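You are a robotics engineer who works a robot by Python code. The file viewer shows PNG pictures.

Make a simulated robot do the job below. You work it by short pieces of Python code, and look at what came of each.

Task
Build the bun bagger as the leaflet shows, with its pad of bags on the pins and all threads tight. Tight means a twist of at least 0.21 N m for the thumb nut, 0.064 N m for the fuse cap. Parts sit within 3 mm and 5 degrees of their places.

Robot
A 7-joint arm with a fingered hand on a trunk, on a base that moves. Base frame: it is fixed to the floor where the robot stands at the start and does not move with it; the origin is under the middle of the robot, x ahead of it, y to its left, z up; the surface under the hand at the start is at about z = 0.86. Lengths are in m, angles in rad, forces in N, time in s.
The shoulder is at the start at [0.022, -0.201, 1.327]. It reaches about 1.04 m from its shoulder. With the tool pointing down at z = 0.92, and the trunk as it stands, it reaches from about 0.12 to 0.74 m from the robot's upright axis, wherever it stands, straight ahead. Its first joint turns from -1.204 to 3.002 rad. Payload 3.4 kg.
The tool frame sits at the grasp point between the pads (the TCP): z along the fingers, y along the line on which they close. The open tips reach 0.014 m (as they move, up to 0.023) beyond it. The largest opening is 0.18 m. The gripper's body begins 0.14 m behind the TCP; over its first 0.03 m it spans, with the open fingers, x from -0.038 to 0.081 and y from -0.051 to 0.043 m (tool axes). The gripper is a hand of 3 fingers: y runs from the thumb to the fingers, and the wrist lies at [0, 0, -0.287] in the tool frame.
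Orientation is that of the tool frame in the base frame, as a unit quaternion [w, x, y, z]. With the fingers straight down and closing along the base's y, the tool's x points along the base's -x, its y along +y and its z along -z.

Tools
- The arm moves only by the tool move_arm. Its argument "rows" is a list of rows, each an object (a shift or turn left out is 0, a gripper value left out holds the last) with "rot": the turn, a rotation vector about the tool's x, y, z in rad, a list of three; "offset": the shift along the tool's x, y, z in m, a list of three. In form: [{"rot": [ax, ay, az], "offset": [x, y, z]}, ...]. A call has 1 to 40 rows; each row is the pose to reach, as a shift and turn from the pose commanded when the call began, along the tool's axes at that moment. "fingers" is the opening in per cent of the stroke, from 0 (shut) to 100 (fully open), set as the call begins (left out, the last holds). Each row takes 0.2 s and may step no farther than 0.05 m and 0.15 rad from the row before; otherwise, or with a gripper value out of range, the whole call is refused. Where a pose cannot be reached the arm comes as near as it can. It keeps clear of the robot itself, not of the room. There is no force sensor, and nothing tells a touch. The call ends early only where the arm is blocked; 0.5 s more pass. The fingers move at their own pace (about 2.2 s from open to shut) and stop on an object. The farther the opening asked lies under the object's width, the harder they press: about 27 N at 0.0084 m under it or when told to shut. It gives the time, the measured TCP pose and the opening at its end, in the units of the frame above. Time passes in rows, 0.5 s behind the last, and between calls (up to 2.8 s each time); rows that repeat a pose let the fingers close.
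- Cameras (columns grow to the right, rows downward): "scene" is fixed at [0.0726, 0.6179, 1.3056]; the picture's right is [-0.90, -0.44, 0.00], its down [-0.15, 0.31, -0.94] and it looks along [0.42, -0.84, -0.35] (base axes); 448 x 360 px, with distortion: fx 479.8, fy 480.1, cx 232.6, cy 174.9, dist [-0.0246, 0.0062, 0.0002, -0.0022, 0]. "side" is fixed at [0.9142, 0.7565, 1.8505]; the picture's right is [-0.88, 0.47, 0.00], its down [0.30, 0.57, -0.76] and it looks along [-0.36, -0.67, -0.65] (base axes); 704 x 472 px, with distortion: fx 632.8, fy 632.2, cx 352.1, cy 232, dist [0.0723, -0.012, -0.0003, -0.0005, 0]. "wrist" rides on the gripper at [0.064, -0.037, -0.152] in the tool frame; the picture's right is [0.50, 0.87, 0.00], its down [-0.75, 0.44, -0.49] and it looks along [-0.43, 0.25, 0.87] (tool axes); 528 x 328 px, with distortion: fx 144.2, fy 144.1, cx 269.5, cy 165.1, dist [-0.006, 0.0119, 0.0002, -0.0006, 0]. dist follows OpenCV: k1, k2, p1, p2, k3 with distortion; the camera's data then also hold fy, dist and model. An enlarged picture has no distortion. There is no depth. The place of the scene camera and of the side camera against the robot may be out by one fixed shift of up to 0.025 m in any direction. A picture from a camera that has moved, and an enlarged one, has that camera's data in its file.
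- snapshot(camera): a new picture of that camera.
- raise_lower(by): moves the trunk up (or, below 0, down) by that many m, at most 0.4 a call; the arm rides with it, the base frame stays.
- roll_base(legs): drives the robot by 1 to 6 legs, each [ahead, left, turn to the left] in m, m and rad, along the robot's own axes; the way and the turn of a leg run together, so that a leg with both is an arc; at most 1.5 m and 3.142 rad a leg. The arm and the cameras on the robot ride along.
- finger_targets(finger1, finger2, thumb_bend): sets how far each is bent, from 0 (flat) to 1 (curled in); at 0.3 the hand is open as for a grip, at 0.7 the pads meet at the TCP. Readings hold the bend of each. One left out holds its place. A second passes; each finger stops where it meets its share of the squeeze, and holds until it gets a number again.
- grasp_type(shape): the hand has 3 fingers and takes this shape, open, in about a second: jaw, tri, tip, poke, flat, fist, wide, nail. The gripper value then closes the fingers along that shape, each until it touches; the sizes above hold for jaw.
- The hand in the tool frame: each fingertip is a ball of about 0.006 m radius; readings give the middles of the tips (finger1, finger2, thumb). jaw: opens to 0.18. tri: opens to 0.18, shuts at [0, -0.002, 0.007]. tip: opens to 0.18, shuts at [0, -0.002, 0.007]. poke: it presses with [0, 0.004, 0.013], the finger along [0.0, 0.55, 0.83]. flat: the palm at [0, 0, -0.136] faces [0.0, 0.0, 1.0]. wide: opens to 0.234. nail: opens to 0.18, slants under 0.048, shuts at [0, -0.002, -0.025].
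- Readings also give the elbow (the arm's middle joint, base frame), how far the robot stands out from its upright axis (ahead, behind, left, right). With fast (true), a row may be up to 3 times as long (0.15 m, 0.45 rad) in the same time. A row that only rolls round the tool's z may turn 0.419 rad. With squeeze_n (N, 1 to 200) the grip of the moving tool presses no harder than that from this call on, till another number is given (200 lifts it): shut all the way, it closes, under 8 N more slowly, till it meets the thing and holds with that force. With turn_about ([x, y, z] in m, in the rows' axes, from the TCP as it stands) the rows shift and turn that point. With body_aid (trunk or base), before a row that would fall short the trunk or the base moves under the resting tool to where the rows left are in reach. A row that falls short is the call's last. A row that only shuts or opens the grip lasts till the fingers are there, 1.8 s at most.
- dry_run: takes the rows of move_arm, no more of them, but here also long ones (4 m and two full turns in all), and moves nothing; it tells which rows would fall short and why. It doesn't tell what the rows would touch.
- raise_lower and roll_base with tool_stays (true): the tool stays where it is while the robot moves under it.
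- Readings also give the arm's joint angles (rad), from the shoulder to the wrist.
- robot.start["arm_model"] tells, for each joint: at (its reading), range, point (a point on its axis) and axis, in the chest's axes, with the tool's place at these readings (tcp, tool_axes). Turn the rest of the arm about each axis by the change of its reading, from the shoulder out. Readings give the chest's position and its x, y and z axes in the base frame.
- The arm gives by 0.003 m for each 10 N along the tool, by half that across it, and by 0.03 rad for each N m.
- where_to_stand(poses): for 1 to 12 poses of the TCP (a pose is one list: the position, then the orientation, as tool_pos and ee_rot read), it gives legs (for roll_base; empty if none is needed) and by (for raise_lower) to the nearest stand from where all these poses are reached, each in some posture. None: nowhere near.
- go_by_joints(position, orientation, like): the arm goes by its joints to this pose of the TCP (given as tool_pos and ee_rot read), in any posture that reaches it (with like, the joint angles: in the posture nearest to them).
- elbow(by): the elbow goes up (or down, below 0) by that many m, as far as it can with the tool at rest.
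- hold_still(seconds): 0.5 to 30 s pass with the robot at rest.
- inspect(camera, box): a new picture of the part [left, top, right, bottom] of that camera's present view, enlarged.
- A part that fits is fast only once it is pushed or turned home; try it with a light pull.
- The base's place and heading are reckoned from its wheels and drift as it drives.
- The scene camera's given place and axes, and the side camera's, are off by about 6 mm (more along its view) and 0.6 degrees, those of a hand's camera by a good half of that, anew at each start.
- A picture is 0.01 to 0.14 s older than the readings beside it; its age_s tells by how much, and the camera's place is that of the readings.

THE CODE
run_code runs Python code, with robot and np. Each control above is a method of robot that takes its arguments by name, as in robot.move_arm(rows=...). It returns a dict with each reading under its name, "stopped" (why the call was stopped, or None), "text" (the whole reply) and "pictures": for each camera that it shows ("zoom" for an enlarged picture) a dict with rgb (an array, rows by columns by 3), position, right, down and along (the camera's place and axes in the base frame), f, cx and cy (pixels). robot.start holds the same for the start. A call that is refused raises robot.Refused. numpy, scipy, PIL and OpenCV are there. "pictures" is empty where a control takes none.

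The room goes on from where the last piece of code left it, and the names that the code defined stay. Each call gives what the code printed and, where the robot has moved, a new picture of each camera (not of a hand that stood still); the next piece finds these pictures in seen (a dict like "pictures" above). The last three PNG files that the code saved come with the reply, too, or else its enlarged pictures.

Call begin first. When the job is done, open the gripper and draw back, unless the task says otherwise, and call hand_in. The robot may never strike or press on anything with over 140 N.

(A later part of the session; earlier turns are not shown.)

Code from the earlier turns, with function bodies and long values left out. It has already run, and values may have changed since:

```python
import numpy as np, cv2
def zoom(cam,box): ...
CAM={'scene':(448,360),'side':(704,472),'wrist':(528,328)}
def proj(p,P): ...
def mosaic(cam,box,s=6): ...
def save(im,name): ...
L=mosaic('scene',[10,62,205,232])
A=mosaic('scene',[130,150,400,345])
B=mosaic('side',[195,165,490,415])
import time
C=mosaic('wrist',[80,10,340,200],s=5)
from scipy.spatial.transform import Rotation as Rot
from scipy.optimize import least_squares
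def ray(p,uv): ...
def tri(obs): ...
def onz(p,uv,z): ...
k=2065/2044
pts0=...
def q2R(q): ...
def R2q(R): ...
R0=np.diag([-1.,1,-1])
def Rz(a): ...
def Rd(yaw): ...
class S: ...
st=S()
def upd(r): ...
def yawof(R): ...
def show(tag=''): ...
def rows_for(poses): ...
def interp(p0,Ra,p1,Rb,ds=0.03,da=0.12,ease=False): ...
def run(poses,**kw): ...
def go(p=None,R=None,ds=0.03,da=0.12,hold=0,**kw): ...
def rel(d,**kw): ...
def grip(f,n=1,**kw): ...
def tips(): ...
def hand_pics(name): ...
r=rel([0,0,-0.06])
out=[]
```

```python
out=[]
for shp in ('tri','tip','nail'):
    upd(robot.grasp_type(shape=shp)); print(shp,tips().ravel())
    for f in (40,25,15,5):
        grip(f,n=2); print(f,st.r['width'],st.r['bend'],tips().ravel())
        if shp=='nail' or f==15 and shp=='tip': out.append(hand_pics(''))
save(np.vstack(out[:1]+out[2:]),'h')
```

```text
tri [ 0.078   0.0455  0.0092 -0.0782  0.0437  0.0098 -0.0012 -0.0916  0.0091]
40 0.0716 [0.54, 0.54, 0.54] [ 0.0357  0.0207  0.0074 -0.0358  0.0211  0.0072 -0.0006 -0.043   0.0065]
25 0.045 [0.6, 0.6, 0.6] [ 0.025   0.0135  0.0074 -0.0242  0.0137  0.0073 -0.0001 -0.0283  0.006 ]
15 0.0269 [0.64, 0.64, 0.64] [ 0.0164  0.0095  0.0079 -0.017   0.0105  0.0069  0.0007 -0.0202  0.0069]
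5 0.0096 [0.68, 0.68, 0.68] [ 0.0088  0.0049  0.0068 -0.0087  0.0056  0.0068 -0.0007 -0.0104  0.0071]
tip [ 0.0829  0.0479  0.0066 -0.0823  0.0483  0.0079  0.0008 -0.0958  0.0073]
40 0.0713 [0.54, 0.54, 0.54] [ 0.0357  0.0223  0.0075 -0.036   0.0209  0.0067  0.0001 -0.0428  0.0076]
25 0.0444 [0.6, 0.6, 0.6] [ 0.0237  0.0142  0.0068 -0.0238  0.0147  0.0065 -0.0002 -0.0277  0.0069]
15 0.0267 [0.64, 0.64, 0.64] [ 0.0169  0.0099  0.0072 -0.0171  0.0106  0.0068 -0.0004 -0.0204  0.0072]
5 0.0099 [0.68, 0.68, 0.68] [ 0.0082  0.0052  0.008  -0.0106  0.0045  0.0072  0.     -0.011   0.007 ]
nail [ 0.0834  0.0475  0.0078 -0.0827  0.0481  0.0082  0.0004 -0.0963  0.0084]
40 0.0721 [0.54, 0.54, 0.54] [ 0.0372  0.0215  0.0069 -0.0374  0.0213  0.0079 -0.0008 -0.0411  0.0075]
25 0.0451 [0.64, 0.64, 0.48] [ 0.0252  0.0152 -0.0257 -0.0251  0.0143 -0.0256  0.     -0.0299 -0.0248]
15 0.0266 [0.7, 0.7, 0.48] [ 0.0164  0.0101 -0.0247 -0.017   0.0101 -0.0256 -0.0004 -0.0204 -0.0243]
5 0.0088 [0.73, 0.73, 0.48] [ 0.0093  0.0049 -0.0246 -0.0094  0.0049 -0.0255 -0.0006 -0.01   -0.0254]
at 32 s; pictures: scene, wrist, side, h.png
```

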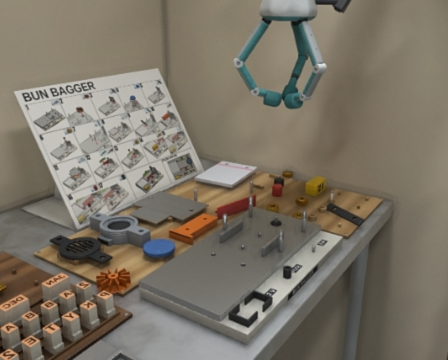

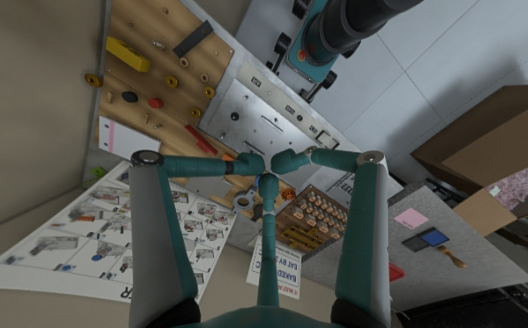

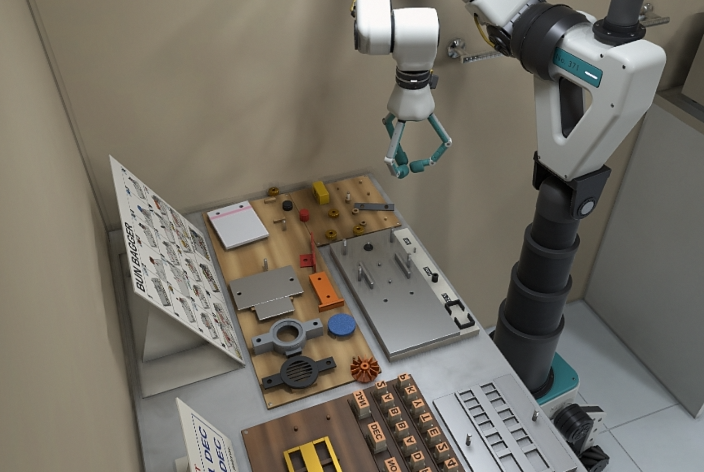

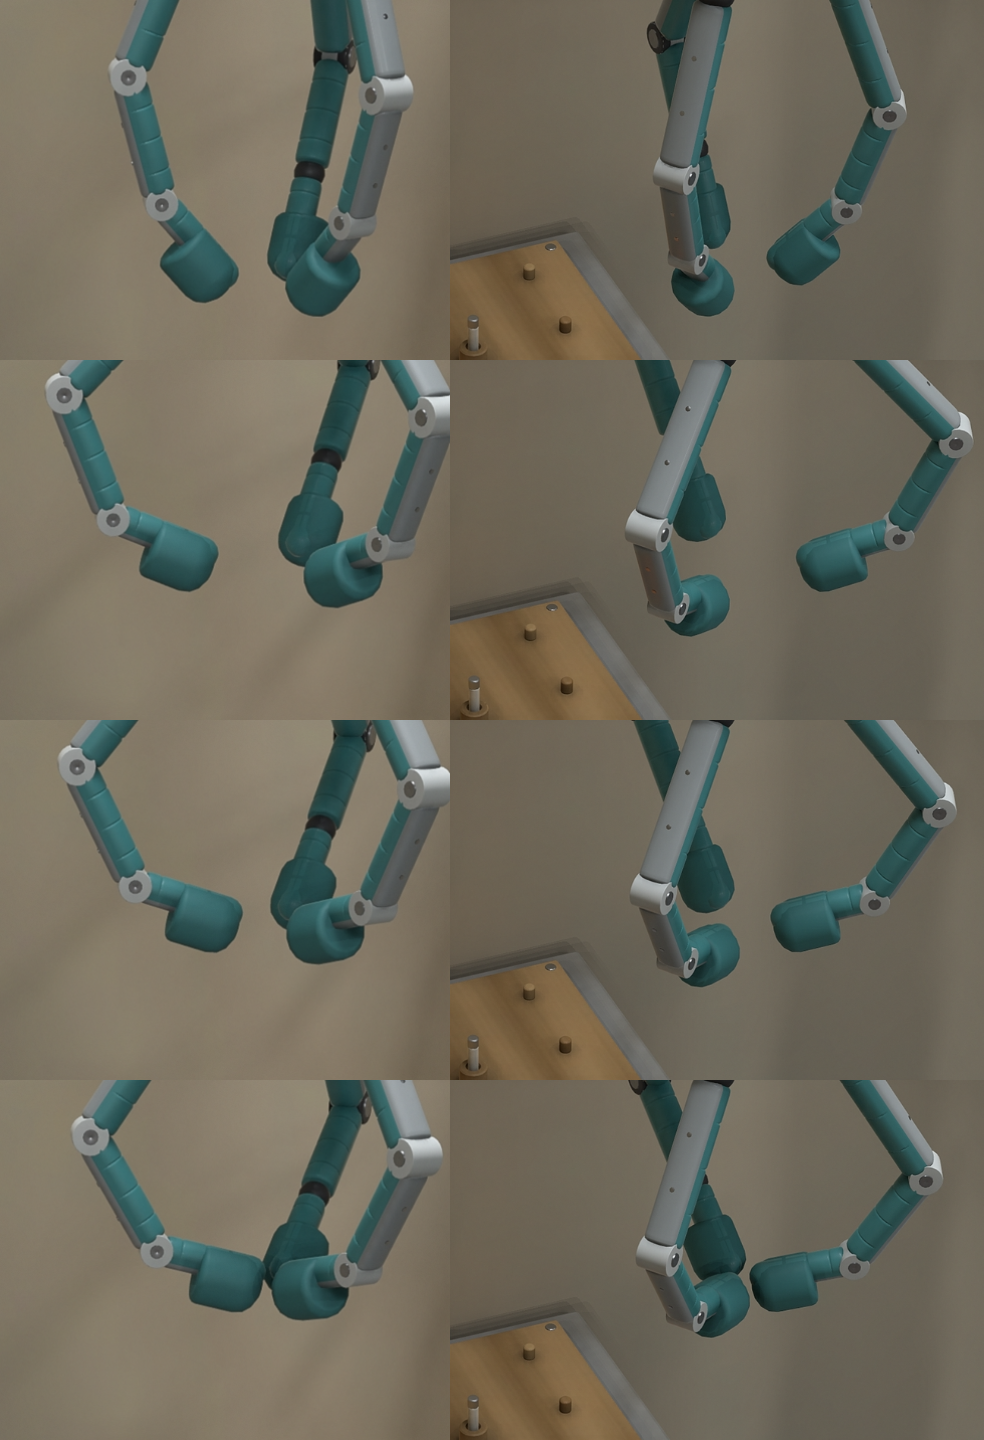

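```python
upd(robot.grasp_type(shape='jaw'))
def dry(poses):
    r=robot.dry_run(rows=rows_for(poses)); return r['text']
for P,y in [([0.38,-0.15,0.9],120),([0.27,-0.32,0.88],120),([0.48,-0.49,0.88],120),([0.63,0.0,0.9],120),([0.8,-0.5,0.88],120)]:
    print(P,dry([(np.array([P[0],P[1],1.05]),Rd(y)),(np.array(P),Rd(y))]))
r=go([0.42,-0.12,1.05],0); show(); print(r['text'])
```

```text
[0.38, -0.15, 0.9] every row is in reach
fingertips at the last pose, as now bent (base frame): [[0.378, -0.242, 0.893], [0.298, -0.103, 0.894], [0.46, -0.102, 0.894]]
[0.27, -0.32, 0.88] every row is in reach
fingertips at the last pose, as now bent (base frame): [[0.268, -0.412, 0.873], [0.188, -0.273, 0.874], [0.35, -0.272, 0.874]]
[0.48, -0.49, 0.88] every row is in reach
fingertips at the last pose, as now bent (base frame): [[0.478, -0.582, 0.873], [0.398, -0.443, 0.874], [0.56, -0.442, 0.874]]
[0.63, 0.0, 0.9] would fall short: row 1, 2 (row 1: joint 1, 2 at its end (1 is at the shoulder); short by 0.185 m and 1.292 rad; another posture of the arm reaches the last pose; with body_aid the robot looks for a place from which the rows are in reach)
fingertips at the last pose, as now bent (base frame): [[0.628, -0.092, 0.892], [0.548, 0.047, 0.893], [0.71, 0.048, 0.893]]
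[0.8, -0.5, 0.88] would fall short: row 1, 2 (row 1: joint 1, 2 at its end (1 is at the shoulder); short by 0.147 m and 0.506 rad; the last pose is in reach with the trunk moved by -0.35 m; with body_aid the robot looks for a place from which the rows are in reach)
fingertips at the last pose, as now bent (base frame): [[0.798, -0.591, 0.873], [0.718, -0.453, 0.874], [0.88, -0.452, 0.874]]
 t 34.0 pos [ 0.4175 -0.1196  1.051 ] err mm [-2.5  0.4  1. ] rot err deg [0.11 0.11 0.  ] yaw 0.0 w 0.1802 bend [0.3, 0.3, 0.3] q [-0.869, 2.548, 0.716, 2.005, -1.161, 1.005, 2.613]
clock: 34.0
tool_pos: [0.4175, -0.1196, 1.051]
ee_rot: [-0.001, 0.0, 1.0, 0.001]
width: 0.1802
shape: jaw
bend: [0.3, 0.3, 0.3]
fingertips: [[0.0844, 0.0481, 0.0068], [-0.083, 0.0477, 0.0069], [0.0, -0.0957, 0.0074]]
joint angles: [-0.869, 2.548, 0.716, 2.005, -1.161, 1.005, 2.613]
elbow: [0.292, -0.4004, 1.517]
joints allow a turn about the tool's z of: [0.349, -5.585]
trunk travel left (down, up): [-0.433, 0.109]
robot x, y, heading: [-0.003, 0.0013, 0.0]
stands out: [0.531, 0.286, 0.256, 0.488]
chest position: [0.0059, -0.0041, 1.3264]
chest axes: [[1.0, 0.0, -0.0095], [0.0, 1.0, 0.004], [0.0095, -0.004, 0.9999]]
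at 34 s; pictures: scene, wrist, side
```

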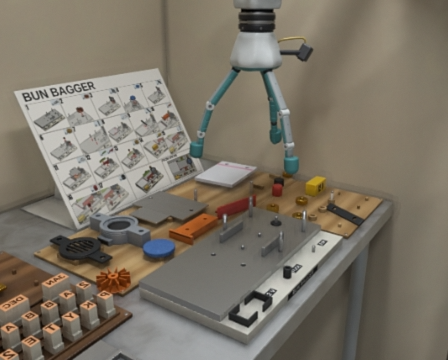

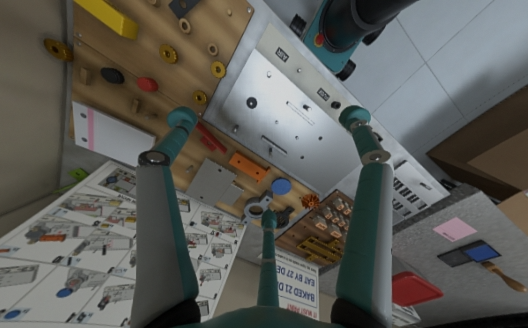

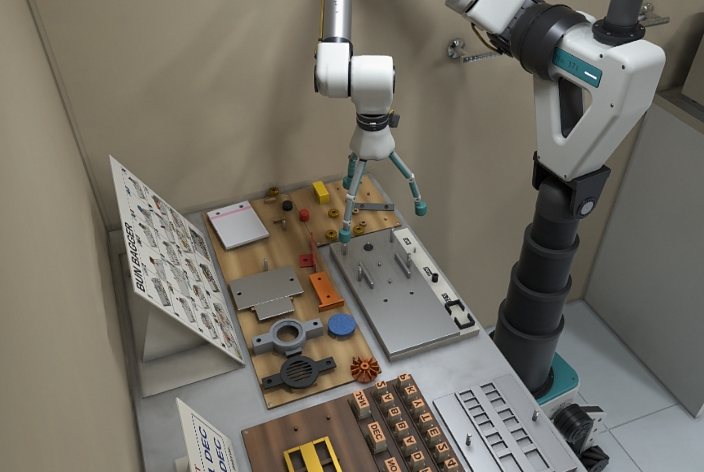

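```python
AM=robot.start['arm_model']; q0=np.array(AM['at']); QR=np.array(AM['range']); PT=np.array(AM['point']); AX=np.array(AM['axis']); AX/=np.linalg.norm(AX,axis=1)[:,None]
TA=np.array(AM['tool_axes']).T; u,_,vt=np.linalg.svd(TA); TA=u@vt
def fk(q,cp=None,cR=None):
    cp=np.array(st.r['chest position']) if cp is None else cp; cR=np.array(st.r['chest axes']).T if cR is None else cR
    R=np.eye(3);t=np.zeros(3);pts=[]
    for i in range(7):
        pts.append(R@PT[i]+t)
        Ri=Rot.from_rotvec(AX[i]*(q[i]-q0[i])).as_matrix()
        t=t+R@(PT[i]-Ri@PT[i]);R=R@Ri
    return cp+cR@(R@np.array(AM['tcp'])+t),cR@R@TA,cp+np.array(pts)@cR.T
p_,R_,pts=fk(st.r['joint angles']);print(p_,st.mp,pts)
def ik(P,qi,cp,swiv=None):
    def f(q):
        p,R,pts=fk(q,cp,np.eye(3))
        mid=QR.mean(1);half=(QR[:,1]-QR[:,0])/2
        return np.r_[(p-P)*100,(R[:,2]-[0,0,-1])*30,0.3*(((q-mid)/half)**4),30*max(0,-0.43-pts[3][1])]
    s=least_squares(f,np.clip(qi,QR[:,0]+1e-3,QR[:,1]-1e-3),bounds=(QR[:,0],QR[:,1]))
    p,R,pts=fk(s.x,cp,np.eye(3));return s.x,np.linalg.norm(p-P),pts[3]
for dz in (0,-0.1,-0.2,-0.3):
    print('dz',dz)
    for P in ([0.38,-0.15,0.9],[0.3,0.05,0.9],[0.27,-0.32,0.88],[0.48,-0.49,0.88],[0.65,0.05,0.89],[0.63,-0.18,0.89],[0.6,-0.42,0.89],[0.8,-0.5,0.89],[0.4,-0.1,1.05]):
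        q,e,el=ik(np.array(P),np.array(st.r['joint angles']),np.array([0.005,-0.004,1.3266+dz]))
        print(P,np.round(q[:6],2),round(e*1000,1),np.round(el,2))
```

```text
[ 0.4156 -0.1145  1.0531] [ 0.4175 -0.1196  1.051 ] [[ 0.0231 -0.1254  1.3268]
 [ 0.023  -0.2003  1.3268]
 [ 0.0965 -0.2649  1.3879]
 [ 0.2927 -0.3982  1.5197]
 [ 0.37   -0.3242  1.4697]
 [ 0.4157 -0.1146  1.3403]
 [ 0.4156 -0.1146  1.2853]]
dz 0
[0.38, -0.15, 0.9] [-1.15  2.55  0.6   2.03 -1.53  0.78] 0.1 [ 0.33 -0.4   1.44]
[0.3, 0.05, 0.9] [-1.15  2.57  0.81  2.24 -1.56  0.73] 104.6 [ 0.34 -0.39  1.45]
[0.27, -0.32, 0.88] [-0.86  2.51 -0.1   2.25 -1.85  0.32] 0.0 [ 0.28 -0.43  1.51]
[0.48, -0.49, 0.88] [-0.99  2.53 -0.34  1.59 -0.05  0.45] 0.0 [ 0.3  -0.43  1.47]
[0.65, 0.05, 0.89] [-1.15  2.57  0.72  1.67 -1.13  0.62] 169.9 [ 0.34 -0.39  1.44]
[0.63, -0.18, 0.89] [-1.15  2.57  0.49  1.49 -0.97  0.7 ] 61.8 [ 0.34 -0.4   1.44]
[0.6, -0.42, 0.89] [-1.15  2.57  0.01  1.25 -0.35  0.7 ] 7.0 [ 0.33 -0.41  1.43]
[0.8, -0.5, 0.89] [-1.15  2.57 -0.04  1.07 -0.13  0.62] 120.8 [ 0.33 -0.41  1.43]
[0.4, -0.1, 1.05] [-1.    2.5   0.88  2.03 -1.27  1.1 ] 0.1 [ 0.3  -0.41  1.49]
dz -0.1
[0.38, -0.15, 0.9] [-0.95  2.45  0.67  2.11 -1.35  0.95] 0.0 [ 0.29 -0.43  1.39]
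[0.3, 0.05, 0.9] [-1.15  2.57  1.06  2.24 -1.43  0.97] 65.9 [ 0.34 -0.39  1.35]
[0.27, -0.32, 0.88] [-0.44  2.52 -0.34  2.36 -1.27  0.37] 0.0 [ 0.18 -0.43  1.49]
[0.48, -0.49, 0.88] [-0.73  2.53 -0.39  1.63 -0.25  0.62] 0.0 [ 0.25 -0.43  1.44]
[0.65, 0.05, 0.89] [-1.15  2.57  0.89  1.62 -1.15  0.82] 128.3 [ 0.34 -0.39  1.35]
[0.63, -0.18, 0.89] [-1.15  2.57  0.7   1.38 -1.03  1.01] 23.4 [ 0.34 -0.39  1.34]
[0.6, -0.42, 0.89] [-0.99  2.49  0.13  1.24 -0.58  0.92] 0.0 [ 0.3  -0.43  1.37]
[0.8, -0.5, 0.89] [-1.15  2.57  0.06  0.86 -0.25  0.88] 83.6 [ 0.33 -0.41  1.33]
[0.4, -0.1, 1.05] [-0.84  2.46  0.97  2.   -1.09  1.28] 0.0 [ 0.27 -0.42  1.43]
dz -0.2
[0.38, -0.15, 0.9] [-0.67  2.45  0.62  2.12 -1.09  1.04] 0.0 [ 0.23 -0.43  1.35]
[0.3, 0.05, 0.9] [-1.15  2.57  1.32  2.2  -1.28  1.22] 45.4 [ 0.34 -0.38  1.26]
[0.27, -0.32, 0.88] [-0.03  2.53 -0.43  2.41 -0.96  0.67] 0.0 [ 0.06 -0.43  1.44]
[0.48, -0.49, 0.88] [-0.51  2.53 -0.39  1.62 -0.39  0.84] 0.0 [ 0.2  -0.43  1.38]
[0.65, 0.05, 0.89] [-1.15  2.57  1.08  1.55 -1.16  1.04] 103.8 [ 0.34 -0.39  1.25]
[0.63, -0.18, 0.89] [-1.15  2.57  0.94  1.26 -1.1   1.31] 4.5 [ 0.34 -0.39  1.25]
[0.6, -0.42, 0.89] [-0.82  2.49  0.13  1.24 -0.6   1.1 ] 0.0 [ 0.27 -0.43  1.32]
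[0.8, -0.5, 0.89] [-1.15  2.57  0.2   0.64 -0.38  1.14] 64.8 [ 0.33 -0.4   1.23]
[0.4, -0.1, 1.05] [-0.72  2.46  1.05  1.89 -0.94  1.46] 0.0 [ 0.24 -0.42  1.36]
dz -0.3
[0.38, -0.15, 0.9] [-0.47  2.45  0.63  2.06 -0.88  1.21] 0.0 [ 0.18 -0.43  1.29]
[0.3, 0.05, 0.9] [-1.05  2.57  1.47  2.12 -1.09  1.38] 39.6 [ 0.32 -0.38  1.19]
[0.27, -0.32, 0.88] [ 0.26  2.53 -0.37  2.34 -0.8   1.02] 0.0 [-0.03 -0.43  1.33]
[0.48, -0.49, 0.88] [-0.34  2.52 -0.34  1.53 -0.47  1.08] 0.0 [ 0.15 -0.43  1.31]
[0.65, 0.05, 0.89] [-1.15  2.57  1.27  1.47 -1.18  1.25] 94.8 [ 0.34 -0.38  1.16]
[0.63, -0.18, 0.89] [-1.15  2.57  1.2   1.14 -1.19  1.59] 0.6 [ 0.34 -0.38  1.16]
[0.6, -0.42, 0.89] [-0.71  2.48  0.21  1.15 -0.65  1.32] 0.0 [ 0.25 -0.43  1.24]
[0.8, -0.5, 0.89] [-1.15  2.57  0.44  0.43 -0.6   1.38] 61.6 [ 0.34 -0.4   1.14]
[0.4, -0.1, 1.05] [-0.61  2.5   1.1   1.71 -0.82  1.65] 0.0 [ 0.22 -0.41  1.29]
at 34 s; pictures: none, as the robot has not moved
```

```python
print('wall-floor',onz(C,(840,0),0),onz(C,(778,145),0))
print('table edge',onz(C,(272,30),0.86),onz(C,(105,812),0.86),'front',onz(C,(700,140),0.86),onz(C,(1400,700),0.86))
print('side wall-floor',onz(B,np.array([1730,982])*k,0),onz(B,np.array([1790,965])*k,0))
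rng=np.random.default_rng(0)
for dz in (0,-0.15,-0.3):
    print('dz',dz)
    for P in ([0.38,-0.15,0.9],[0.3,0.05,0.9],[0.27,-0.32,0.88],[0.48,-0.49,0.88],[0.65,0.05,0.89],[0.63,-0.18,0.89],[0.6,-0.42,0.89],[0.8,-0.5,0.89],[0.4,-0.1,1.05]):
        res=[]
        for qi in ([2.2,0.6,-2.3,2,-1.2,1,0],[1.2,0.8,-1.5,2,-1.2,1,0]):
            q,e,el=ik(np.array(P),np.array(qi),np.array([0.005,-0.004,1.3266+dz]))
            res.append(f'{np.round(q[:6],2)} {e*1000:.0f} {np.round(el,2)}')
        print(P,res[0], '' if res[0]==res[1] else res[1])
```

```text
wall-floor [-0.0091 -0.4503  0.    ] [ 0.1685 -0.4615  0.    ]
table edge [ 0.3319 -0.4777  0.86  ] [ 0.8854 -0.5434  0.86  ] front [ 0.2673 -0.284   0.86  ] [0.3091 0.2667 0.86  ]
side wall-floor [-0.281  -0.4157  0.    ] [-0.3236 -0.4092  0.    ]
dz 0
[0.38, -0.15, 0.9] [ 1.88  0.7  -2.37  2.03 -1.62  0.93] 0 [ 0.32 -0.43  1.4 ] 
[0.3, 0.05, 0.9] [ 1.44  0.3  -1.83  2.   -1.81  1.35] 0 [ 0.4  -0.28  1.27] [ 1.44  0.3  -1.84  2.   -1.81  1.35] 0 [ 0.4  -0.28  1.27]
[0.27, -0.32, 0.88] [ 1.99  1.37 -2.57  2.25 -1.89  1.1 ] 7 [ 0.12 -0.57  1.34] 
[0.48, -0.49, 0.88] [ 1.92  1.14 -2.57  1.38 -1.25  0.97] 5 [ 0.2  -0.54  1.36] 
[0.65, 0.05, 0.89] [ 1.38  0.07 -1.65  0.73 -1.63  1.36] 0 [ 0.4  -0.19  1.25] 
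[0.63, -0.18, 0.89] [ 1.38  0.59 -1.65  1.12 -1.63  1.33] 0 [ 0.35 -0.39  1.26] 
[0.6, -0.42, 0.89] [ 1.8   0.79 -2.57  1.09 -0.95  0.96] 2 [ 0.3  -0.46  1.37] 
[0.8, -0.5, 0.89] [ 1.39  0.47 -2.57  0.08 -0.48  1.17] 57 [ 0.36 -0.36  1.24] 
[0.4, -0.1, 1.05] [ 1.98  0.71 -2.05  2.03 -1.37  1.26] 0 [ 0.31 -0.43  1.44] 
dz -0.15
[0.38, -0.15, 0.9] [ 2.33  0.69 -2.5   2.13 -1.22  0.99] 0 [ 0.26 -0.43  1.37] 
[0.3, 0.05, 0.9] [ 1.81  0.31 -1.78  2.08 -1.43  1.34] 0 [ 0.39 -0.29  1.26] 
[0.27, -0.32, 0.88] [ 2.82  2.11 -2.57  2.42 -1.78  2.01] 20 [-0.01 -0.54  1.  ] 
[0.48, -0.49, 0.88] [ 2.29  1.22 -2.57  1.47 -1.31  1.31] 6 [ 0.15 -0.56  1.26] 
[0.65, 0.05, 0.89] [ 1.64  0.11 -1.75  0.85 -1.4   1.49] 0 [ 0.41 -0.21  1.2 ] 
[0.63, -0.18, 0.89] [ 1.68  0.63 -1.77  1.21 -1.44  1.47] 0 [ 0.35 -0.4   1.21] 
[0.6, -0.42, 0.89] [ 2.09  0.84 -2.57  1.18 -0.99  1.21] 3 [ 0.27 -0.47  1.29] 
[0.8, -0.5, 0.89] [ 1.59  0.48 -2.57  0.07 -0.57  1.38] 47 [ 0.37 -0.36  1.16] 
[0.4, -0.1, 1.05] [ 2.27  0.72 -2.01  1.95 -1.07  1.44] 0 [ 0.27 -0.43  1.37] [ 1.7   0.72 -1.3   1.93 -1.35  1.87] 0 [ 0.33 -0.43  1.23]
dz -0.3
[0.38, -0.15, 0.9] [ 2.67  0.7  -2.51  2.06 -0.89  1.22] 0 [ 0.18 -0.43  1.29] 
[0.3, 0.05, 0.9] [ 2.14  0.36 -1.71  2.   -1.05  1.42] 0 [ 0.34 -0.3   1.23] 
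[0.27, -0.32, 0.88] [ 2.96  1.49 -2.57  2.28 -1.24  1.82] 4 [ 0.06 -0.58  1.07] [ 0.84  1.43 -0.35  2.28 -1.29  2.01] 3 [ 0.09 -0.58  1.01]
[0.48, -0.49, 0.88] [ 2.56  1.16 -2.57  1.41 -1.23  1.6 ] 6 [ 0.14 -0.55  1.16] [ 1.4   1.26 -0.97  1.41 -1.7   2.01] 4 [ 0.17 -0.56  1.02]
[0.65, 0.05, 0.89] [ 1.89  0.06 -1.86  0.75 -1.16  1.63] 0 [ 0.39 -0.19  1.14] 
[0.63, -0.18, 0.89] [ 1.97  0.58 -1.9   1.14 -1.23  1.62] 0 [ 0.34 -0.38  1.15] 
[0.6, -0.42, 0.89] [ 2.3   0.8  -2.57  1.1  -0.94  1.47] 2 [ 0.25 -0.46  1.2 ] [ 1.54  0.9  -1.04  1.06 -1.85  2.01] 4 [ 0.28 -0.48  1.04]
[0.8, -0.5, 0.89] [ 1.8   0.47 -2.57  0.06 -0.66  1.56] 54 [ 0.37 -0.36  1.08] [ 1.71  0.47 -0.32  0.12 -2.86  1.64] 54 [ 0.36 -0.37  1.11]
[0.4, -0.1, 1.05] [ 2.41  0.67 -1.88  1.7  -0.9   1.73] 0 [ 0.24 -0.41  1.26]
at 34 s; pictures: none, as the robot has not moved
```

```python
def wall_y(x): return -0.447-0.113*x
def ik2(P,qi,cp,hd=0,marg=0.13):
    cR=Rz(hd)
    def f(q):
        p,R,pts=fk(q,cp,cR)
        mid=QR.mean(1);half=(QR[:,1]-QR[:,0])/2
        return np.r_[(p-P)*300,(R[:,2]-[0,0,-1])*100,0.3*(((q-mid)/half)**4),30*max(0,wall_y(pts[3][0])+marg-pts[3][1])]
    s=least_squares(f,np.clip(qi,QR[:,0]+1e-3,QR[:,1]-1e-3),bounds=(QR[:,0],QR[:,1]))
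    p,R,pts=fk(s.x,cp,cR);return s.x,np.linalg.norm(p-P),pts[3]
PP=([0.38,-0.15,0.9],[0.3,0.05,0.9],[0.27,-0.32,0.88],[0.48,-0.49,0.88],[0.65,0.05,0.89],[0.63,-0.18,0.89],[0.6,-0.42,0.89],[0.8,-0.5,0.89],[0.4,-0.1,1.0],[0.3,-0.3,1.0])
for dx,dy,dz in ((0,0,0.1),(0,0.1,0.1)):
    print(dx,dy,dz)
    for P in PP:
        q,e,el=ik2(np.array(P),np.array([0.3,0.2,0,1.5,-2,1.5,0]),np.array([0.005+dx,-0.004+dy,1.3266+dz]))
        q2,e2,el2=ik2(np.array(P),np.array([0.3,0.2,0,1.5,0,-1.5,0]),np.array([0.005+dx,-0.004+dy,1.3266+dz]))
        print(P,f'{np.round(q[:6],2)} {e*1000:.0f} {np.round(el,2)} | {np.round(q2[:6],2)} {e2*1000:.0f} {np.round(el2,2)}')
D=mosaic('wrist',[0,0,170,190],s=4); save(D,'D')
```

```text
0 0 0.1
[0.38, -0.15, 0.9] [ 0.1   0.35 -0.24  2.01 -2.73  1.99] 0 [ 0.09 -0.33  1.07] | [ 0.09  0.38 -0.59  2.16  0.41 -1.99] 0 [ 0.08 -0.33  1.07]
[0.3, 0.05, 0.9] [ 1.21  0.3  -1.84  1.87 -2.03  1.33] 0 [ 0.37 -0.29  1.29] | [ 1.07  0.37 -1.89  2.2   0.9  -1.47] 0 [ 0.34 -0.31  1.24]
[0.27, -0.32, 0.88] [-0.35  0.25  0.42  2.19 -2.75  1.93] 0 [-0.08 -0.31  1.07] | [-0.37  0.28  0.03  2.32  0.29 -1.93] 0 [-0.08 -0.31  1.07]
[0.48, -0.49, 0.88] [ 0.27  0.44  0.43  1.39 -2.86  1.83] 0 [ 0.14 -0.38  1.11] | [ 0.3   0.34  0.22  1.5   0.26 -1.87] 0 [ 0.16 -0.34  1.09]
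[0.65, 0.05, 0.89] [ 1.21 -0.04 -1.58  0.48 -1.75  1.26] 0 [ 0.38 -0.15  1.29] | [ 1.17  0.02 -1.59  0.94  1.26 -1.31] 0 [ 0.38 -0.18  1.28]
[0.63, -0.18, 0.89] [ 0.98  0.48 -1.09  0.98 -2.09  1.42] 0 [ 0.33 -0.35  1.24] | [ 0.89  0.48 -1.13  1.34  0.98 -1.51] 0 [ 0.31 -0.35  1.22]
[0.6, -0.42, 0.89] [ 0.59  0.43  0.13  1.05 -2.86  1.71] 0 [ 0.24 -0.36  1.16] | [ 0.58  0.4  -0.18  1.2   0.44 -1.74] 0 [ 0.24 -0.34  1.15]
[0.8, -0.5, 0.89] [ 1.15  0.44 -0.08  0.12 -2.86  1.14] 79 [ 0.35 -0.36  1.32] | [ 1.24  0.43 -1.6   0.35  1.57 -1.07] 72 [ 0.36 -0.33  1.31]
[0.4, -0.1, 1.0] [ 0.57  0.55 -0.68  1.99 -2.29  2.01] 0 [ 0.23 -0.38  1.16] | [ 0.56  0.58 -0.93  2.29  0.9  -2.01] 0 [ 0.22 -0.39  1.16]
[0.3, -0.3, 1.0] [-0.15  0.76  0.15  2.27 -2.25  2.01] 1 [ 0.01 -0.47  1.15] | [-0.16  0.78 -0.13  2.51  0.85 -2.01] 12 [ 0.01 -0.47  1.15]
0 0.1 0.1
[0.38, -0.15, 0.9] [ 0.06  0.64 -0.19  1.96 -2.47  1.83] 0 [ 0.07 -0.33  1.12] | [ 0.05  0.66 -0.48  2.2   0.63 -1.84] 0 [ 0.07 -0.32  1.12]
[0.3, 0.05, 0.9] [ 1.16  0.6  -1.8   2.03 -2.09  1.33] 0 [ 0.33 -0.29  1.29] | [ 0.95  0.66 -1.8   2.34  0.79 -1.5 ] 0 [ 0.28 -0.31  1.24]
[0.27, -0.32, 0.88] [-0.43  0.53  0.5   2.   -2.48  1.77] 0 [-0.09 -0.31  1.12] | [ 0.02 -0.17  0.64  2.1  -0.16 -2.01] 0 [ 0.06 -0.06  1.05]
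[0.48, -0.49, 0.88] [ 0.35  0.62  0.41  1.1  -2.77  1.7 ] 0 [ 0.15 -0.34  1.15] | [ 0.32  0.65  0.05  1.3   0.59 -1.7 ] 0 [ 0.15 -0.33  1.15]
[0.65, 0.05, 0.89] [ 1.22  0.22 -1.61  0.73 -1.72  1.24] 0 [ 0.38 -0.15  1.3 ] | [ 1.16  0.26 -1.58  1.16  1.25 -1.31] 0 [ 0.37 -0.17  1.28]
[0.63, -0.18, 0.89] [ 1.18  0.65 -1.55  0.93 -1.69  1.21] 0 [ 0.32 -0.31  1.31] | [ 1.11  0.69 -1.5   1.34  1.27 -1.27] 0 [ 0.31 -0.32  1.29]
[0.6, -0.42, 0.89] [ 0.8   0.73 -0.45  0.67 -2.32  1.44] 0 [ 0.26 -0.35  1.24] | [ 0.75  0.74 -0.68  1.03  0.95 -1.48] 0 [ 0.24 -0.34  1.23]
[0.8, -0.5, 0.89] [ 1.13  0.54 -0.03  0.12 -2.86  1.09] 104 [ 0.34 -0.3   1.32] | [ 1.22  0.53 -1.58  0.35  1.57 -1.02] 97 [ 0.35 -0.27  1.31]
[0.4, -0.1, 1.0] [ 0.38  0.69 -0.41  2.03 -2.27  2.  ] 0 [ 0.16 -0.34  1.16] | [ 0.36  0.72 -0.65  2.33  0.9  -2.01] 0 [ 0.15 -0.34  1.16]
[0.3, -0.3, 1.0] [-0.28  0.73  0.47  2.14 -2.26  2.01] 1 [-0.03 -0.37  1.15] | [ 0.69 -0.4   1.06  2.12 -0.89 -2.01] 7 [0.27 0.02 1.16]
at 34 s; pictures: D.png
```

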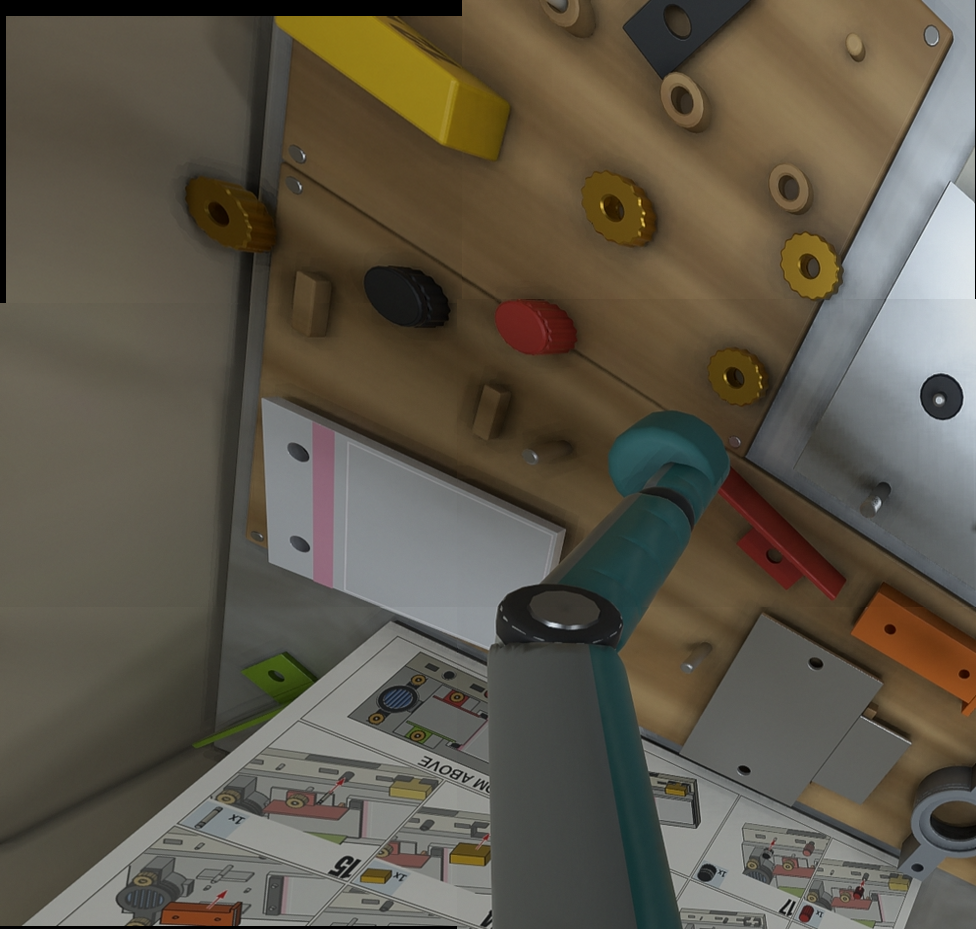

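```python
def vline(obs):
    M=[];b=[]
    for p,uv in obs:
        o,d=ray(p,uv);n=np.array([-d[1],d[0]]);n/=np.linalg.norm(n);M.append(n);b.append(n@o[:2])
    M=np.array(M);b=np.array(b);x=np.linalg.lstsq(M,b,rcond=None)[0];return x,M@x-b
sd=robot.start['pictures']['side']
print(vline([(L,(935,10)),(L,(940,120)),(D,(0,842)),(D,(190,746)),(C,(0,878)),(C,(95,830)),(sd,(33,10)),(sd,(92,190))]))
for n,a,b in [('nutwall',(183,359),(219,212)),('nutA',(510,355),(613,207)),('nutB',(608,490),(735,377)),('green hole',(173,760),(276,675)),('green end',(99,826),(194,745)),('screw',(245,336),(294,186)),('screw1',(770,221),(931,35))]:
    print(n,tri([(C,a),(D,b)]))
E=mosaic('side',[480,280,704,472],s=3); save(E,'E')
```

```text
(array([ 0.8847, -0.546 ]), array([ 0.0202,  0.0202, -0.0045, -0.0054, -0.0078, -0.0102, -0.008 , -0.0094]))
nutwall (array([ 0.4974, -0.4904,  0.8811]), array([0.0011, 0.0011]))
nutA (array([ 0.4032, -0.329 ,  0.8942]), array([0.0004, 0.0004]))
nutB (array([ 0.4393, -0.2591,  0.9068]), array([0.0004, 0.0004]))
green hole (array([ 0.8068, -0.5007,  0.859 ]), array([0.0009, 0.0009]))
green end (array([ 0.8669, -0.5242,  0.8876]), array([0.0013, 0.0013]))
screw (array([ 0.471 , -0.466 ,  0.8754]), array([0.0007, 0.0007]))
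screw1 (array([ 0.2805, -0.2374,  0.8728]), array([0.0005, 0.0005]))
at 34 s; pictures: E.png
```

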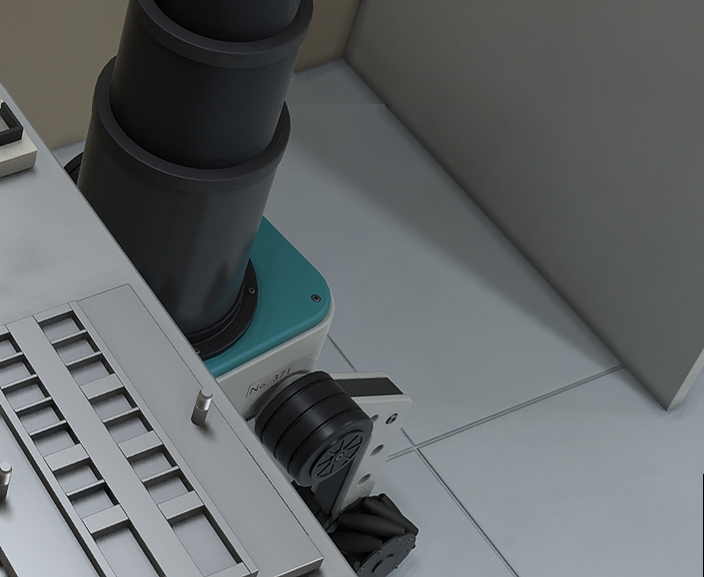

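```python
w0=robot.start['pictures']['wrist']
print('box',[onz(w0,uv,0)[:2] for uv in [(438,140),(470,225)]],[onz(w0,uv,0.25)[:2] for uv in [(415,152),(465,87),(440,205)]])
print('cabinet',onz(E,(345,60),0),onz(E,(668,408),0))
# analytic elbow circle for posture 1
p_,R_,pts=fk(q0,np.zeros(3),np.eye(3)); print(pts,np.linalg.norm(pts[3]-pts[1]),np.linalg.norm(pts[5]-pts[3]))
PP=([0.38,-0.18,0.9],[0.38,-0.18,1.02],[0.3,0.06,0.9],[0.42,0.03,0.9],[0.27,-0.32,0.88],[0.32,-0.38,0.98],[0.48,-0.42,0.88],[0.65,0.07,0.89],[0.52,0.08,0.89],[0.63,-0.18,0.89],[0.6,-0.42,0.89])
def ik3(P,cp,hd):
    cR=Rz(hd)
    def f(q):
        p,R,pts=fk(q,cp,cR)
        m=np.minimum(q-QR[:,0],QR[:,1]-q)[:6]
        return np.r_[(p-P)*300,(R[:,2]-[0,0,-1])*100,3*np.maximum(0,0.25-m),30*max(0,wall_y(pts[3][0])+0.15-pts[3][1]),0.01*q[6]]
    s=least_squares(f,np.array([-0.6,2.4,0.3,1.8,-0.8,1.1,0]),bounds=(QR[:,0],QR[:,1]),max_nfev=40)
    p,R,pts=fk(s.x,cp,cR);q=s.x
    return np.minimum(q-QR[:,0],QR[:,1]-q)[:6].min()-10*np.linalg.norm(p-P),pts[3][1]-wall_y(pts[3][0]),q
for bx,by,hd,dz in [(0,0.15,0,-0.25),(0,0.1,15,-0.25),(-0.03,0.1,20,-0.25),(-0.03,0.05,25,-0.25),(-0.03,0.12,15,-0.3),(-0.03,0.1,20,-0.15)]:
    res=[ik3(np.array(P),np.array([bx,by,1.3266+dz]),hd) for P in PP]
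    print((bx,by,hd,dz),np.round([r[0] for r in res],2),np.round(min(r[1] for r in res),2))
```

```text
box [array([-0.1122,  1.5335]), array([0.3849, 3.1648])] [array([0.1189, 1.1617]), array([-0.3405,  1.011 ]), array([0.3599, 1.9419])]
cabinet [-0.7152 -0.3601  0.    ] [-0.6555  0.2073  0.    ]
[[ 0.0172 -0.1213  0.001 ]
 [ 0.0171 -0.1962  0.0013]
 [ 0.0649 -0.2584  0.0859]
 [ 0.2028 -0.3853  0.2821]
 [ 0.2837 -0.3037  0.2549]
 [ 0.3469 -0.083   0.1547]
 [ 0.3474 -0.0833  0.0997]] 0.38612425461242394 0.35830274908239257
(0, 0.15, 0, -0.25) [ 0.17  0.17  0.18  0.17  0.09  0.1   0.18 -0.47 -0.04  0.12  0.2 ] 0.14
(0, 0.1, 15, -0.25) [ 0.05 -0.    0.18  0.25 -0.   -0.    0.11 -0.    0.14  0.25  0.23] 0.09
(-0.03, 0.1, 20, -0.25) [ 0.06 -0.    0.2   0.25 -0.01 -0.    0.14  0.06  0.22  0.31  0.31] 0.08
(-0.03, 0.05, 25, -0.25) [-0.   -0.    0.23  0.25 -0.01 -0.01  0.03  0.08  0.21  0.31  0.18] 0.01
(-0.03, 0.12, 15, -0.3) [ 0.09  0.07  0.25  0.25 -0.   -0.    0.17 -0.    0.16  0.25  0.34] 0.11
(-0.03, 0.1, 20, -0.15) [ 0.16  0.04  0.16  0.25  0.   -0.    0.22  0.02  0.15  0.25  0.36] 0.11
at 34 s; pictures: none, as the robot has not moved
```

```python
def sync(r):
    upd(r); st.p=st.mp.copy(); st.R=st.mR.copy(); return r
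r=sync(robot.roll_base(legs=[[0,0.21,0]])); show(); print(r['robot x, y, heading'],r['elbow'])
r=sync(robot.raise_lower(by=-0.25,tool_stays=True)); show(); print(r['text'])
r=go([0.42,-0.05,1.05],0); show(); print(r['elbow'],r['chest position'])
```

```text
t 36.5 pos [0.4171 0.0823 1.0504] err mm [0. 0. 0.] rot err deg [0. 0. 0.] yaw -0.2 w 0.1802 bend [0.3, 0.3, 0.3] q [-0.869, 2.546, 0.714, 2.005, -1.162, 1.005, 2.611]
[-0.0005, 0.2029, -0.006] [0.2898, -0.1944, 1.5203]
 t 40.7 pos [0.4173 0.0837 1.0524] err mm [0. 0. 0.] rot err deg [0. 0. 0.] yaw -0.1 w 0.1802 bend [0.3, 0.3, 0.3] q [-0.278, 2.424, 0.983, 1.944, -0.803, 1.529, 2.539]
clock: 40.7
tool_pos: [0.4173, 0.0837, 1.0524]
ee_rot: [-0.002, 0.001, 1.0, 0.002]
width: 0.1802
shape: jaw
bend: [0.3, 0.3, 0.3]
fingertips: [[0.0844, 0.0481, 0.0068], [-0.083, 0.0477, 0.0069], [0.0, -0.0957, 0.0074]]
joint angles: [-0.278, 2.424, 0.983, 1.944, -0.803, 1.529, 2.539]
elbow: [0.247, -0.2312, 1.3352]
trunk travel left (down, up): [-0.183, 0.36]
robot x, y, heading: [-0.0005, 0.2024, -0.005]
stands out: [0.522, 0.279, 0.261, 0.521]
chest position: [0.0703, 0.2009, 1.0749]
chest axes: [[0.9749, -0.0018, -0.2225], [0.0027, 1.0, 0.0041], [0.2225, -0.0046, 0.9749]]
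 t 42.3 pos [ 0.4204 -0.0493  1.0479] err mm [ 0.4  0.7 -2.1] rot err deg [ 0.23  0.   -0.11] yaw -0.1 w 0.1802 bend [0.3, 0.3, 0.3] q [-0.202, 2.11, 0.888, 1.943, -0.965, 1.724, 2.334]
[0.1952, -0.3128, 1.2662] [0.0688, 0.2003, 1.0766]
at 42 s; pictures: scene, wrist, side
```

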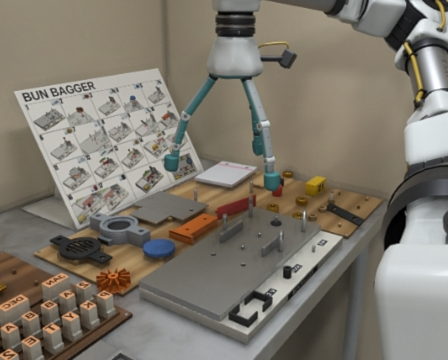

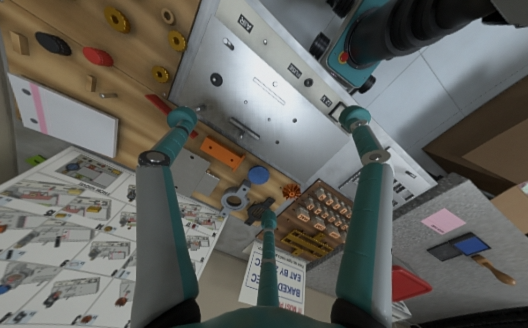

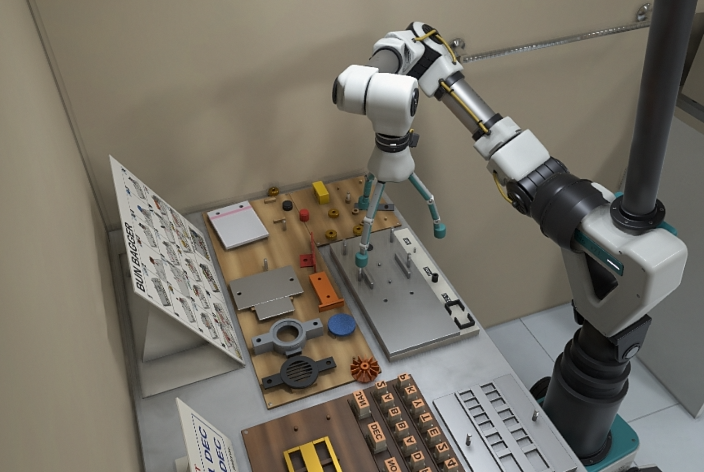

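```python
def eclear():
    e=st.r['elbow']; return e[1]-wall_y(e[0])
def travel(p,R=None,chunk=0.1,**kw):
    p=np.array(p,float); R=st.R if R is None else R
    if np.isscalar(R):
        y0=st.yaw; n=max(1,int(np.ceil(np.linalg.norm(p-st.p)/chunk)),int(np.ceil(abs(R-y0)/100))); p0=st.p.copy()
        seq=[(p0+(p-p0)*i/n,Rd(y0+(R-y0)*i/n)) for i in range(1,n+1)]; st.yaw=R
    else: seq=interp(st.p,st.R,p,R,chunk,1.5)
    for pi,Ri in seq:
        if eclear()<0.15 and pi[1]<st.p[1]+0.005:
            upd(robot.elbow(by=0.04))
        r=go(pi,Ri,**kw); kw.pop('fingers',None)
        if r['stopped']: return r
    return r
st.yaw=0
def wpose():
    return robot.snapshot(camera='wrist')['pictures']['wrist']
def view(cam,P,s=6,pad=4):
    p=wpose() if cam=='wrist' else robot.start['pictures'][cam]
    P=np.atleast_2d(np.array(P,float)); P=P[(P-p['position'])@p['along']>0.02]
    uv=proj(p,P); W,H=CAM[cam]; w=int(W/s); h=int(H/s)
    x0,y0=np.maximum(uv.min(0)-pad,0); x1,y1=np.minimum(uv.max(0)+pad,[W,H])
    if x1-x0<w-4: x0=max(0,(x0+x1-w)/2); x1=x0+1
    if y1-y0<h-4: y0=max(0,(y0+y1-h)/2); y1=y0+1
    m=mosaic(cam,[int(x0),int(y0),x1,y1],s); m['cam']=cam; m['mp']=st.mp.copy(); m['q']=list(st.r['joint angles']); m['tips']=tips()
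    return m
area=[[0.25,-0.45,0.87],[0.7,-0.45,0.87],[0.7,0.2,0.87],[0.28,0.2,0.87]]
V=[]
t0=time.time()
for P,y in [([0.42,-0.05,1.02],0),([0.42,-0.05,1.02],90),([0.42,-0.05,1.02],180),([0.42,-0.05,1.02],270),([0.52,0.03,1.0],200),([0.52,-0.15,1.0],100),([0.40,-0.22,1.0],20),([0.36,-0.1,1.0],150)]:
    r=travel(P,y); show(); print('   elbow',r['elbow'],round(eclear(),3))
    if r['stopped']: break
    V.append(view('wrist',area))
print(time.time()-t0)
```

```text
t 42.9 pos [ 0.4199 -0.049   1.0181] err mm [-0.1  1.  -1.9] rot err deg [0.11 0.11 0.  ] yaw 0.0 w 0.1802 bend [0.3, 0.3, 0.3] q [-0.22, 2.087, 0.855, 2.0, -1.004, 1.672, 2.351]
   elbow [0.1931, -0.3182, 1.2555] 0.151
 t 47.1 pos [ 0.4195 -0.0484  1.0197] err mm [-0.5  1.6 -0.3] rot err deg [ 0.41 -0.08  0.  ] yaw 90.0 w 0.1802 bend [0.3, 0.3, 0.3] q [-0.394, 2.042, 1.075, 1.993, -1.054, 1.752, 0.834]
   elbow [0.2114, -0.3264, 1.231] 0.144
 t 52.4 pos [ 0.4206 -0.0487  1.0176] err mm [ 0.6  1.3 -2.4] rot err deg [-0.11  0.   -0.11] yaw 179.9 w 0.1802 bend [0.3, 0.3, 0.3] q [-0.3, 2.065, 0.967, 1.993, -1.03, 1.721, -0.759]
   elbow [0.2047, -0.3223, 1.2421] 0.148
 t 56.6 pos [ 0.4201 -0.0489  1.0193] err mm [ 0.1  1.1 -0.7] rot err deg [ 0.08  0.08 -0.08] yaw -90.1 w 0.1802 bend [0.3, 0.3, 0.3] q [-0.225, 2.087, 0.869, 1.993, -1.002, 1.681, -2.361]
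   elbow [0.1936, -0.3178, 1.2538] 0.151
 t 60.0 pos [0.5196 0.0314 0.998 ] err mm [-0.4  1.4 -2. ] rot err deg [0.09 0.13 0.15] yaw -159.9 w 0.1802 bend [0.3, 0.3, 0.3] q [-0.353, 2.445, 0.763, 1.761, -0.885, 1.429, -1.218]
   elbow [0.2705, -0.2238, 1.3182] 0.254
 t 64.1 pos [ 0.5208 -0.1492  0.9994] err mm [ 0.8  0.8 -0.6] rot err deg [ 0.34 -0.13 -0.18] yaw 99.8 w 0.1802 bend [0.3, 0.3, 0.3] q [-0.056, 2.293, 0.279, 1.684, -0.888, 1.433, 0.098]
   elbow [0.1841, -0.2754, 1.3179] 0.192
 t 67.4 pos [ 0.4009 -0.2195  1.0002] err mm [0.9 0.5 0.2] rot err deg [ 0.04 -0.23 -0.19] yaw 19.8 w 0.1802 bend [0.3, 0.3, 0.3] q [0.475, 2.344, -0.281, 1.923, -0.852, 1.381, 1.29]
   elbow [0.0512, -0.2772, 1.3352] 0.176
 t 72.5 pos [ 0.3599 -0.0996  0.9989] err mm [-0.1  0.4 -1.1] rot err deg [-0.16  0.28  0.09] yaw 150.1 w 0.1802 bend [0.3, 0.3, 0.3] q [0.328, 2.049, 0.265, 2.155, -0.974, 1.604, -0.421]
   elbow [0.0936, -0.3321, 1.2615] 0.125
280.0132772922516
at 72 s; pictures: scene, wrist, side, 336_zoom.png, 337_zoom.png, 338_zoom.png
```

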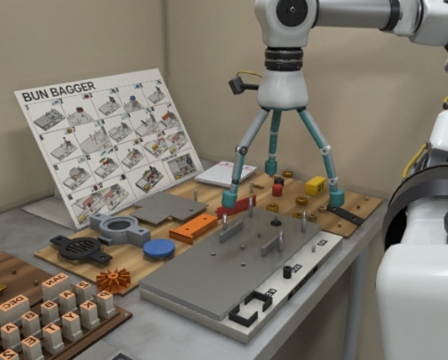

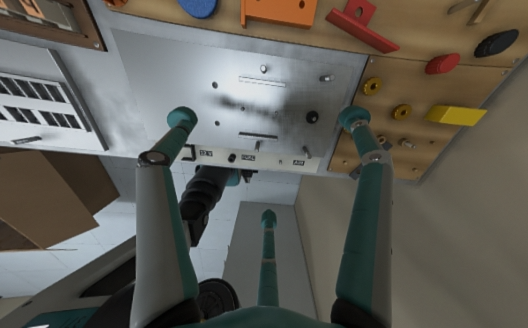

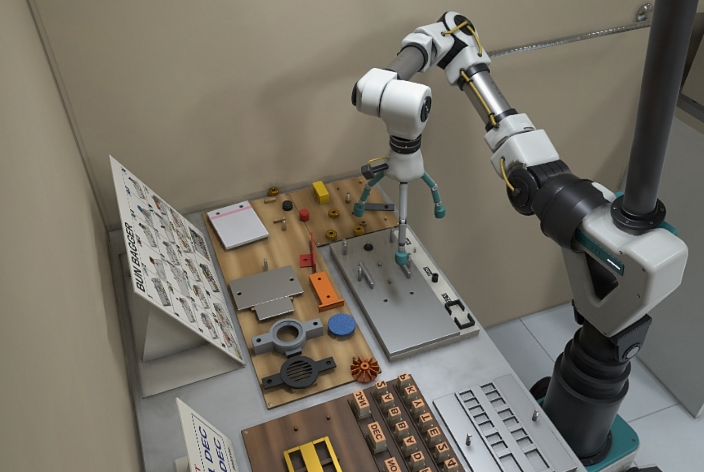

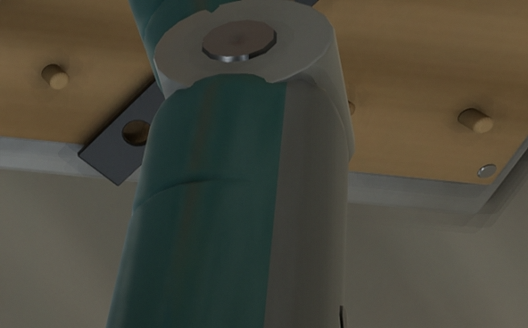

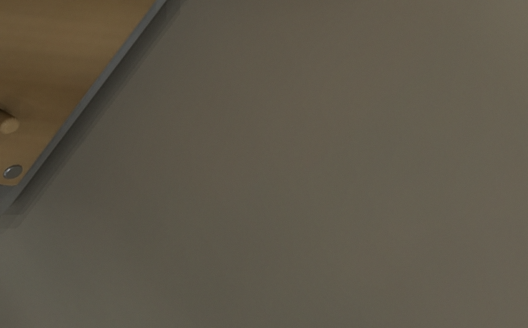

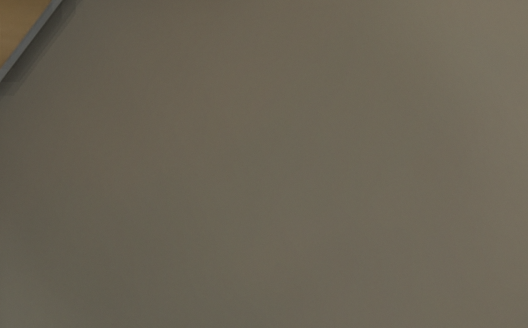

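```python
r=upd(robot.elbow(by=0.06)); show(); print(r['elbow'],r['stands out'],eclear())
def ortho(p,c,size,res,z=None):
    # picture: up = +x, left = +y
    sx,sy=(size,size) if np.isscalar(size) else size
    h=int(round(sx/res));w=int(round(sy/res)); z=c[2] if z is None else z
    X=c[0]-(np.arange(h)-(h-1)/2)*res; Y=c[1]-(np.arange(w)-(w-1)/2)*res
    G=np.stack([np.repeat(X[:,None],w,1),np.repeat(Y[None],h,0),np.full((h,w),z)],-1).reshape(-1,3)
    uv=proj(p,G); uv[(G-p['position'])@p['along']<0.01]=-1e4
    uv=uv.reshape(h,w,2).astype(np.float32)
    return cv2.remap(p['rgb'],uv[...,0],uv[...,1],cv2.INTER_CUBIC)
def grid(im,c,res,step=0.01,col=(255,255,0),lines=False):
    im=im.copy();h,w=im.shape[:2]
    for x in np.arange(np.ceil((c[0]-h/2*res)/step),np.floor((c[0]+h/2*res)/step)+1)*step:
        v=int(round((c[0]-x)/res+(h-1)/2)); cv2.line(im,(0,v),(8,v),col,1); cv2.putText(im,'%d'%round(x*1000),(10,v+4),0,0.38,col,1,cv2.LINE_AA)
        for y in np.arange(np.ceil((c[1]-w/2*res)/step),np.floor((c[1]+w/2*res)/step)+1)*step:
            u=int(round((c[1]-y)/res+(w-1)/2)); cv2.drawMarker(im,(u,v),col,cv2.MARKER_CROSS,3,1)
    for y in np.arange(np.ceil((c[1]-w/2*res)/step),np.floor((c[1]+w/2*res)/step)+1)*step:
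        u=int(round((c[1]-y)/res+(w-1)/2)); cv2.line(im,(u,0),(u,8),col,1); cv2.putText(im,'%d'%round(y*1000),(u-14,20),0,0.38,col,1,cv2.LINE_AA)
    return im
c=[0.49,-0.14,0.885]
save(grid(ortho(V[5],c,(0.5,0.8),0.0005),c,0.0005,0.05),'o1')
```

```text
t 73.7 pos [ 0.3601 -0.0999  0.9992] err mm [ 0.1  0.1 -0.8] rot err deg [-0.08  0.14 -0.02] yaw 150.0 w 0.1802 bend [0.3, 0.3, 0.3] q [0.45, 2.265, 0.026, 2.168, -0.853, 1.426, -0.581]
[0.0595, -0.2887, 1.3218] [0.46, 0.28, 0.261, 0.588] 0.1650235
at 74 s; pictures: scene, wrist, side, o1.png
```

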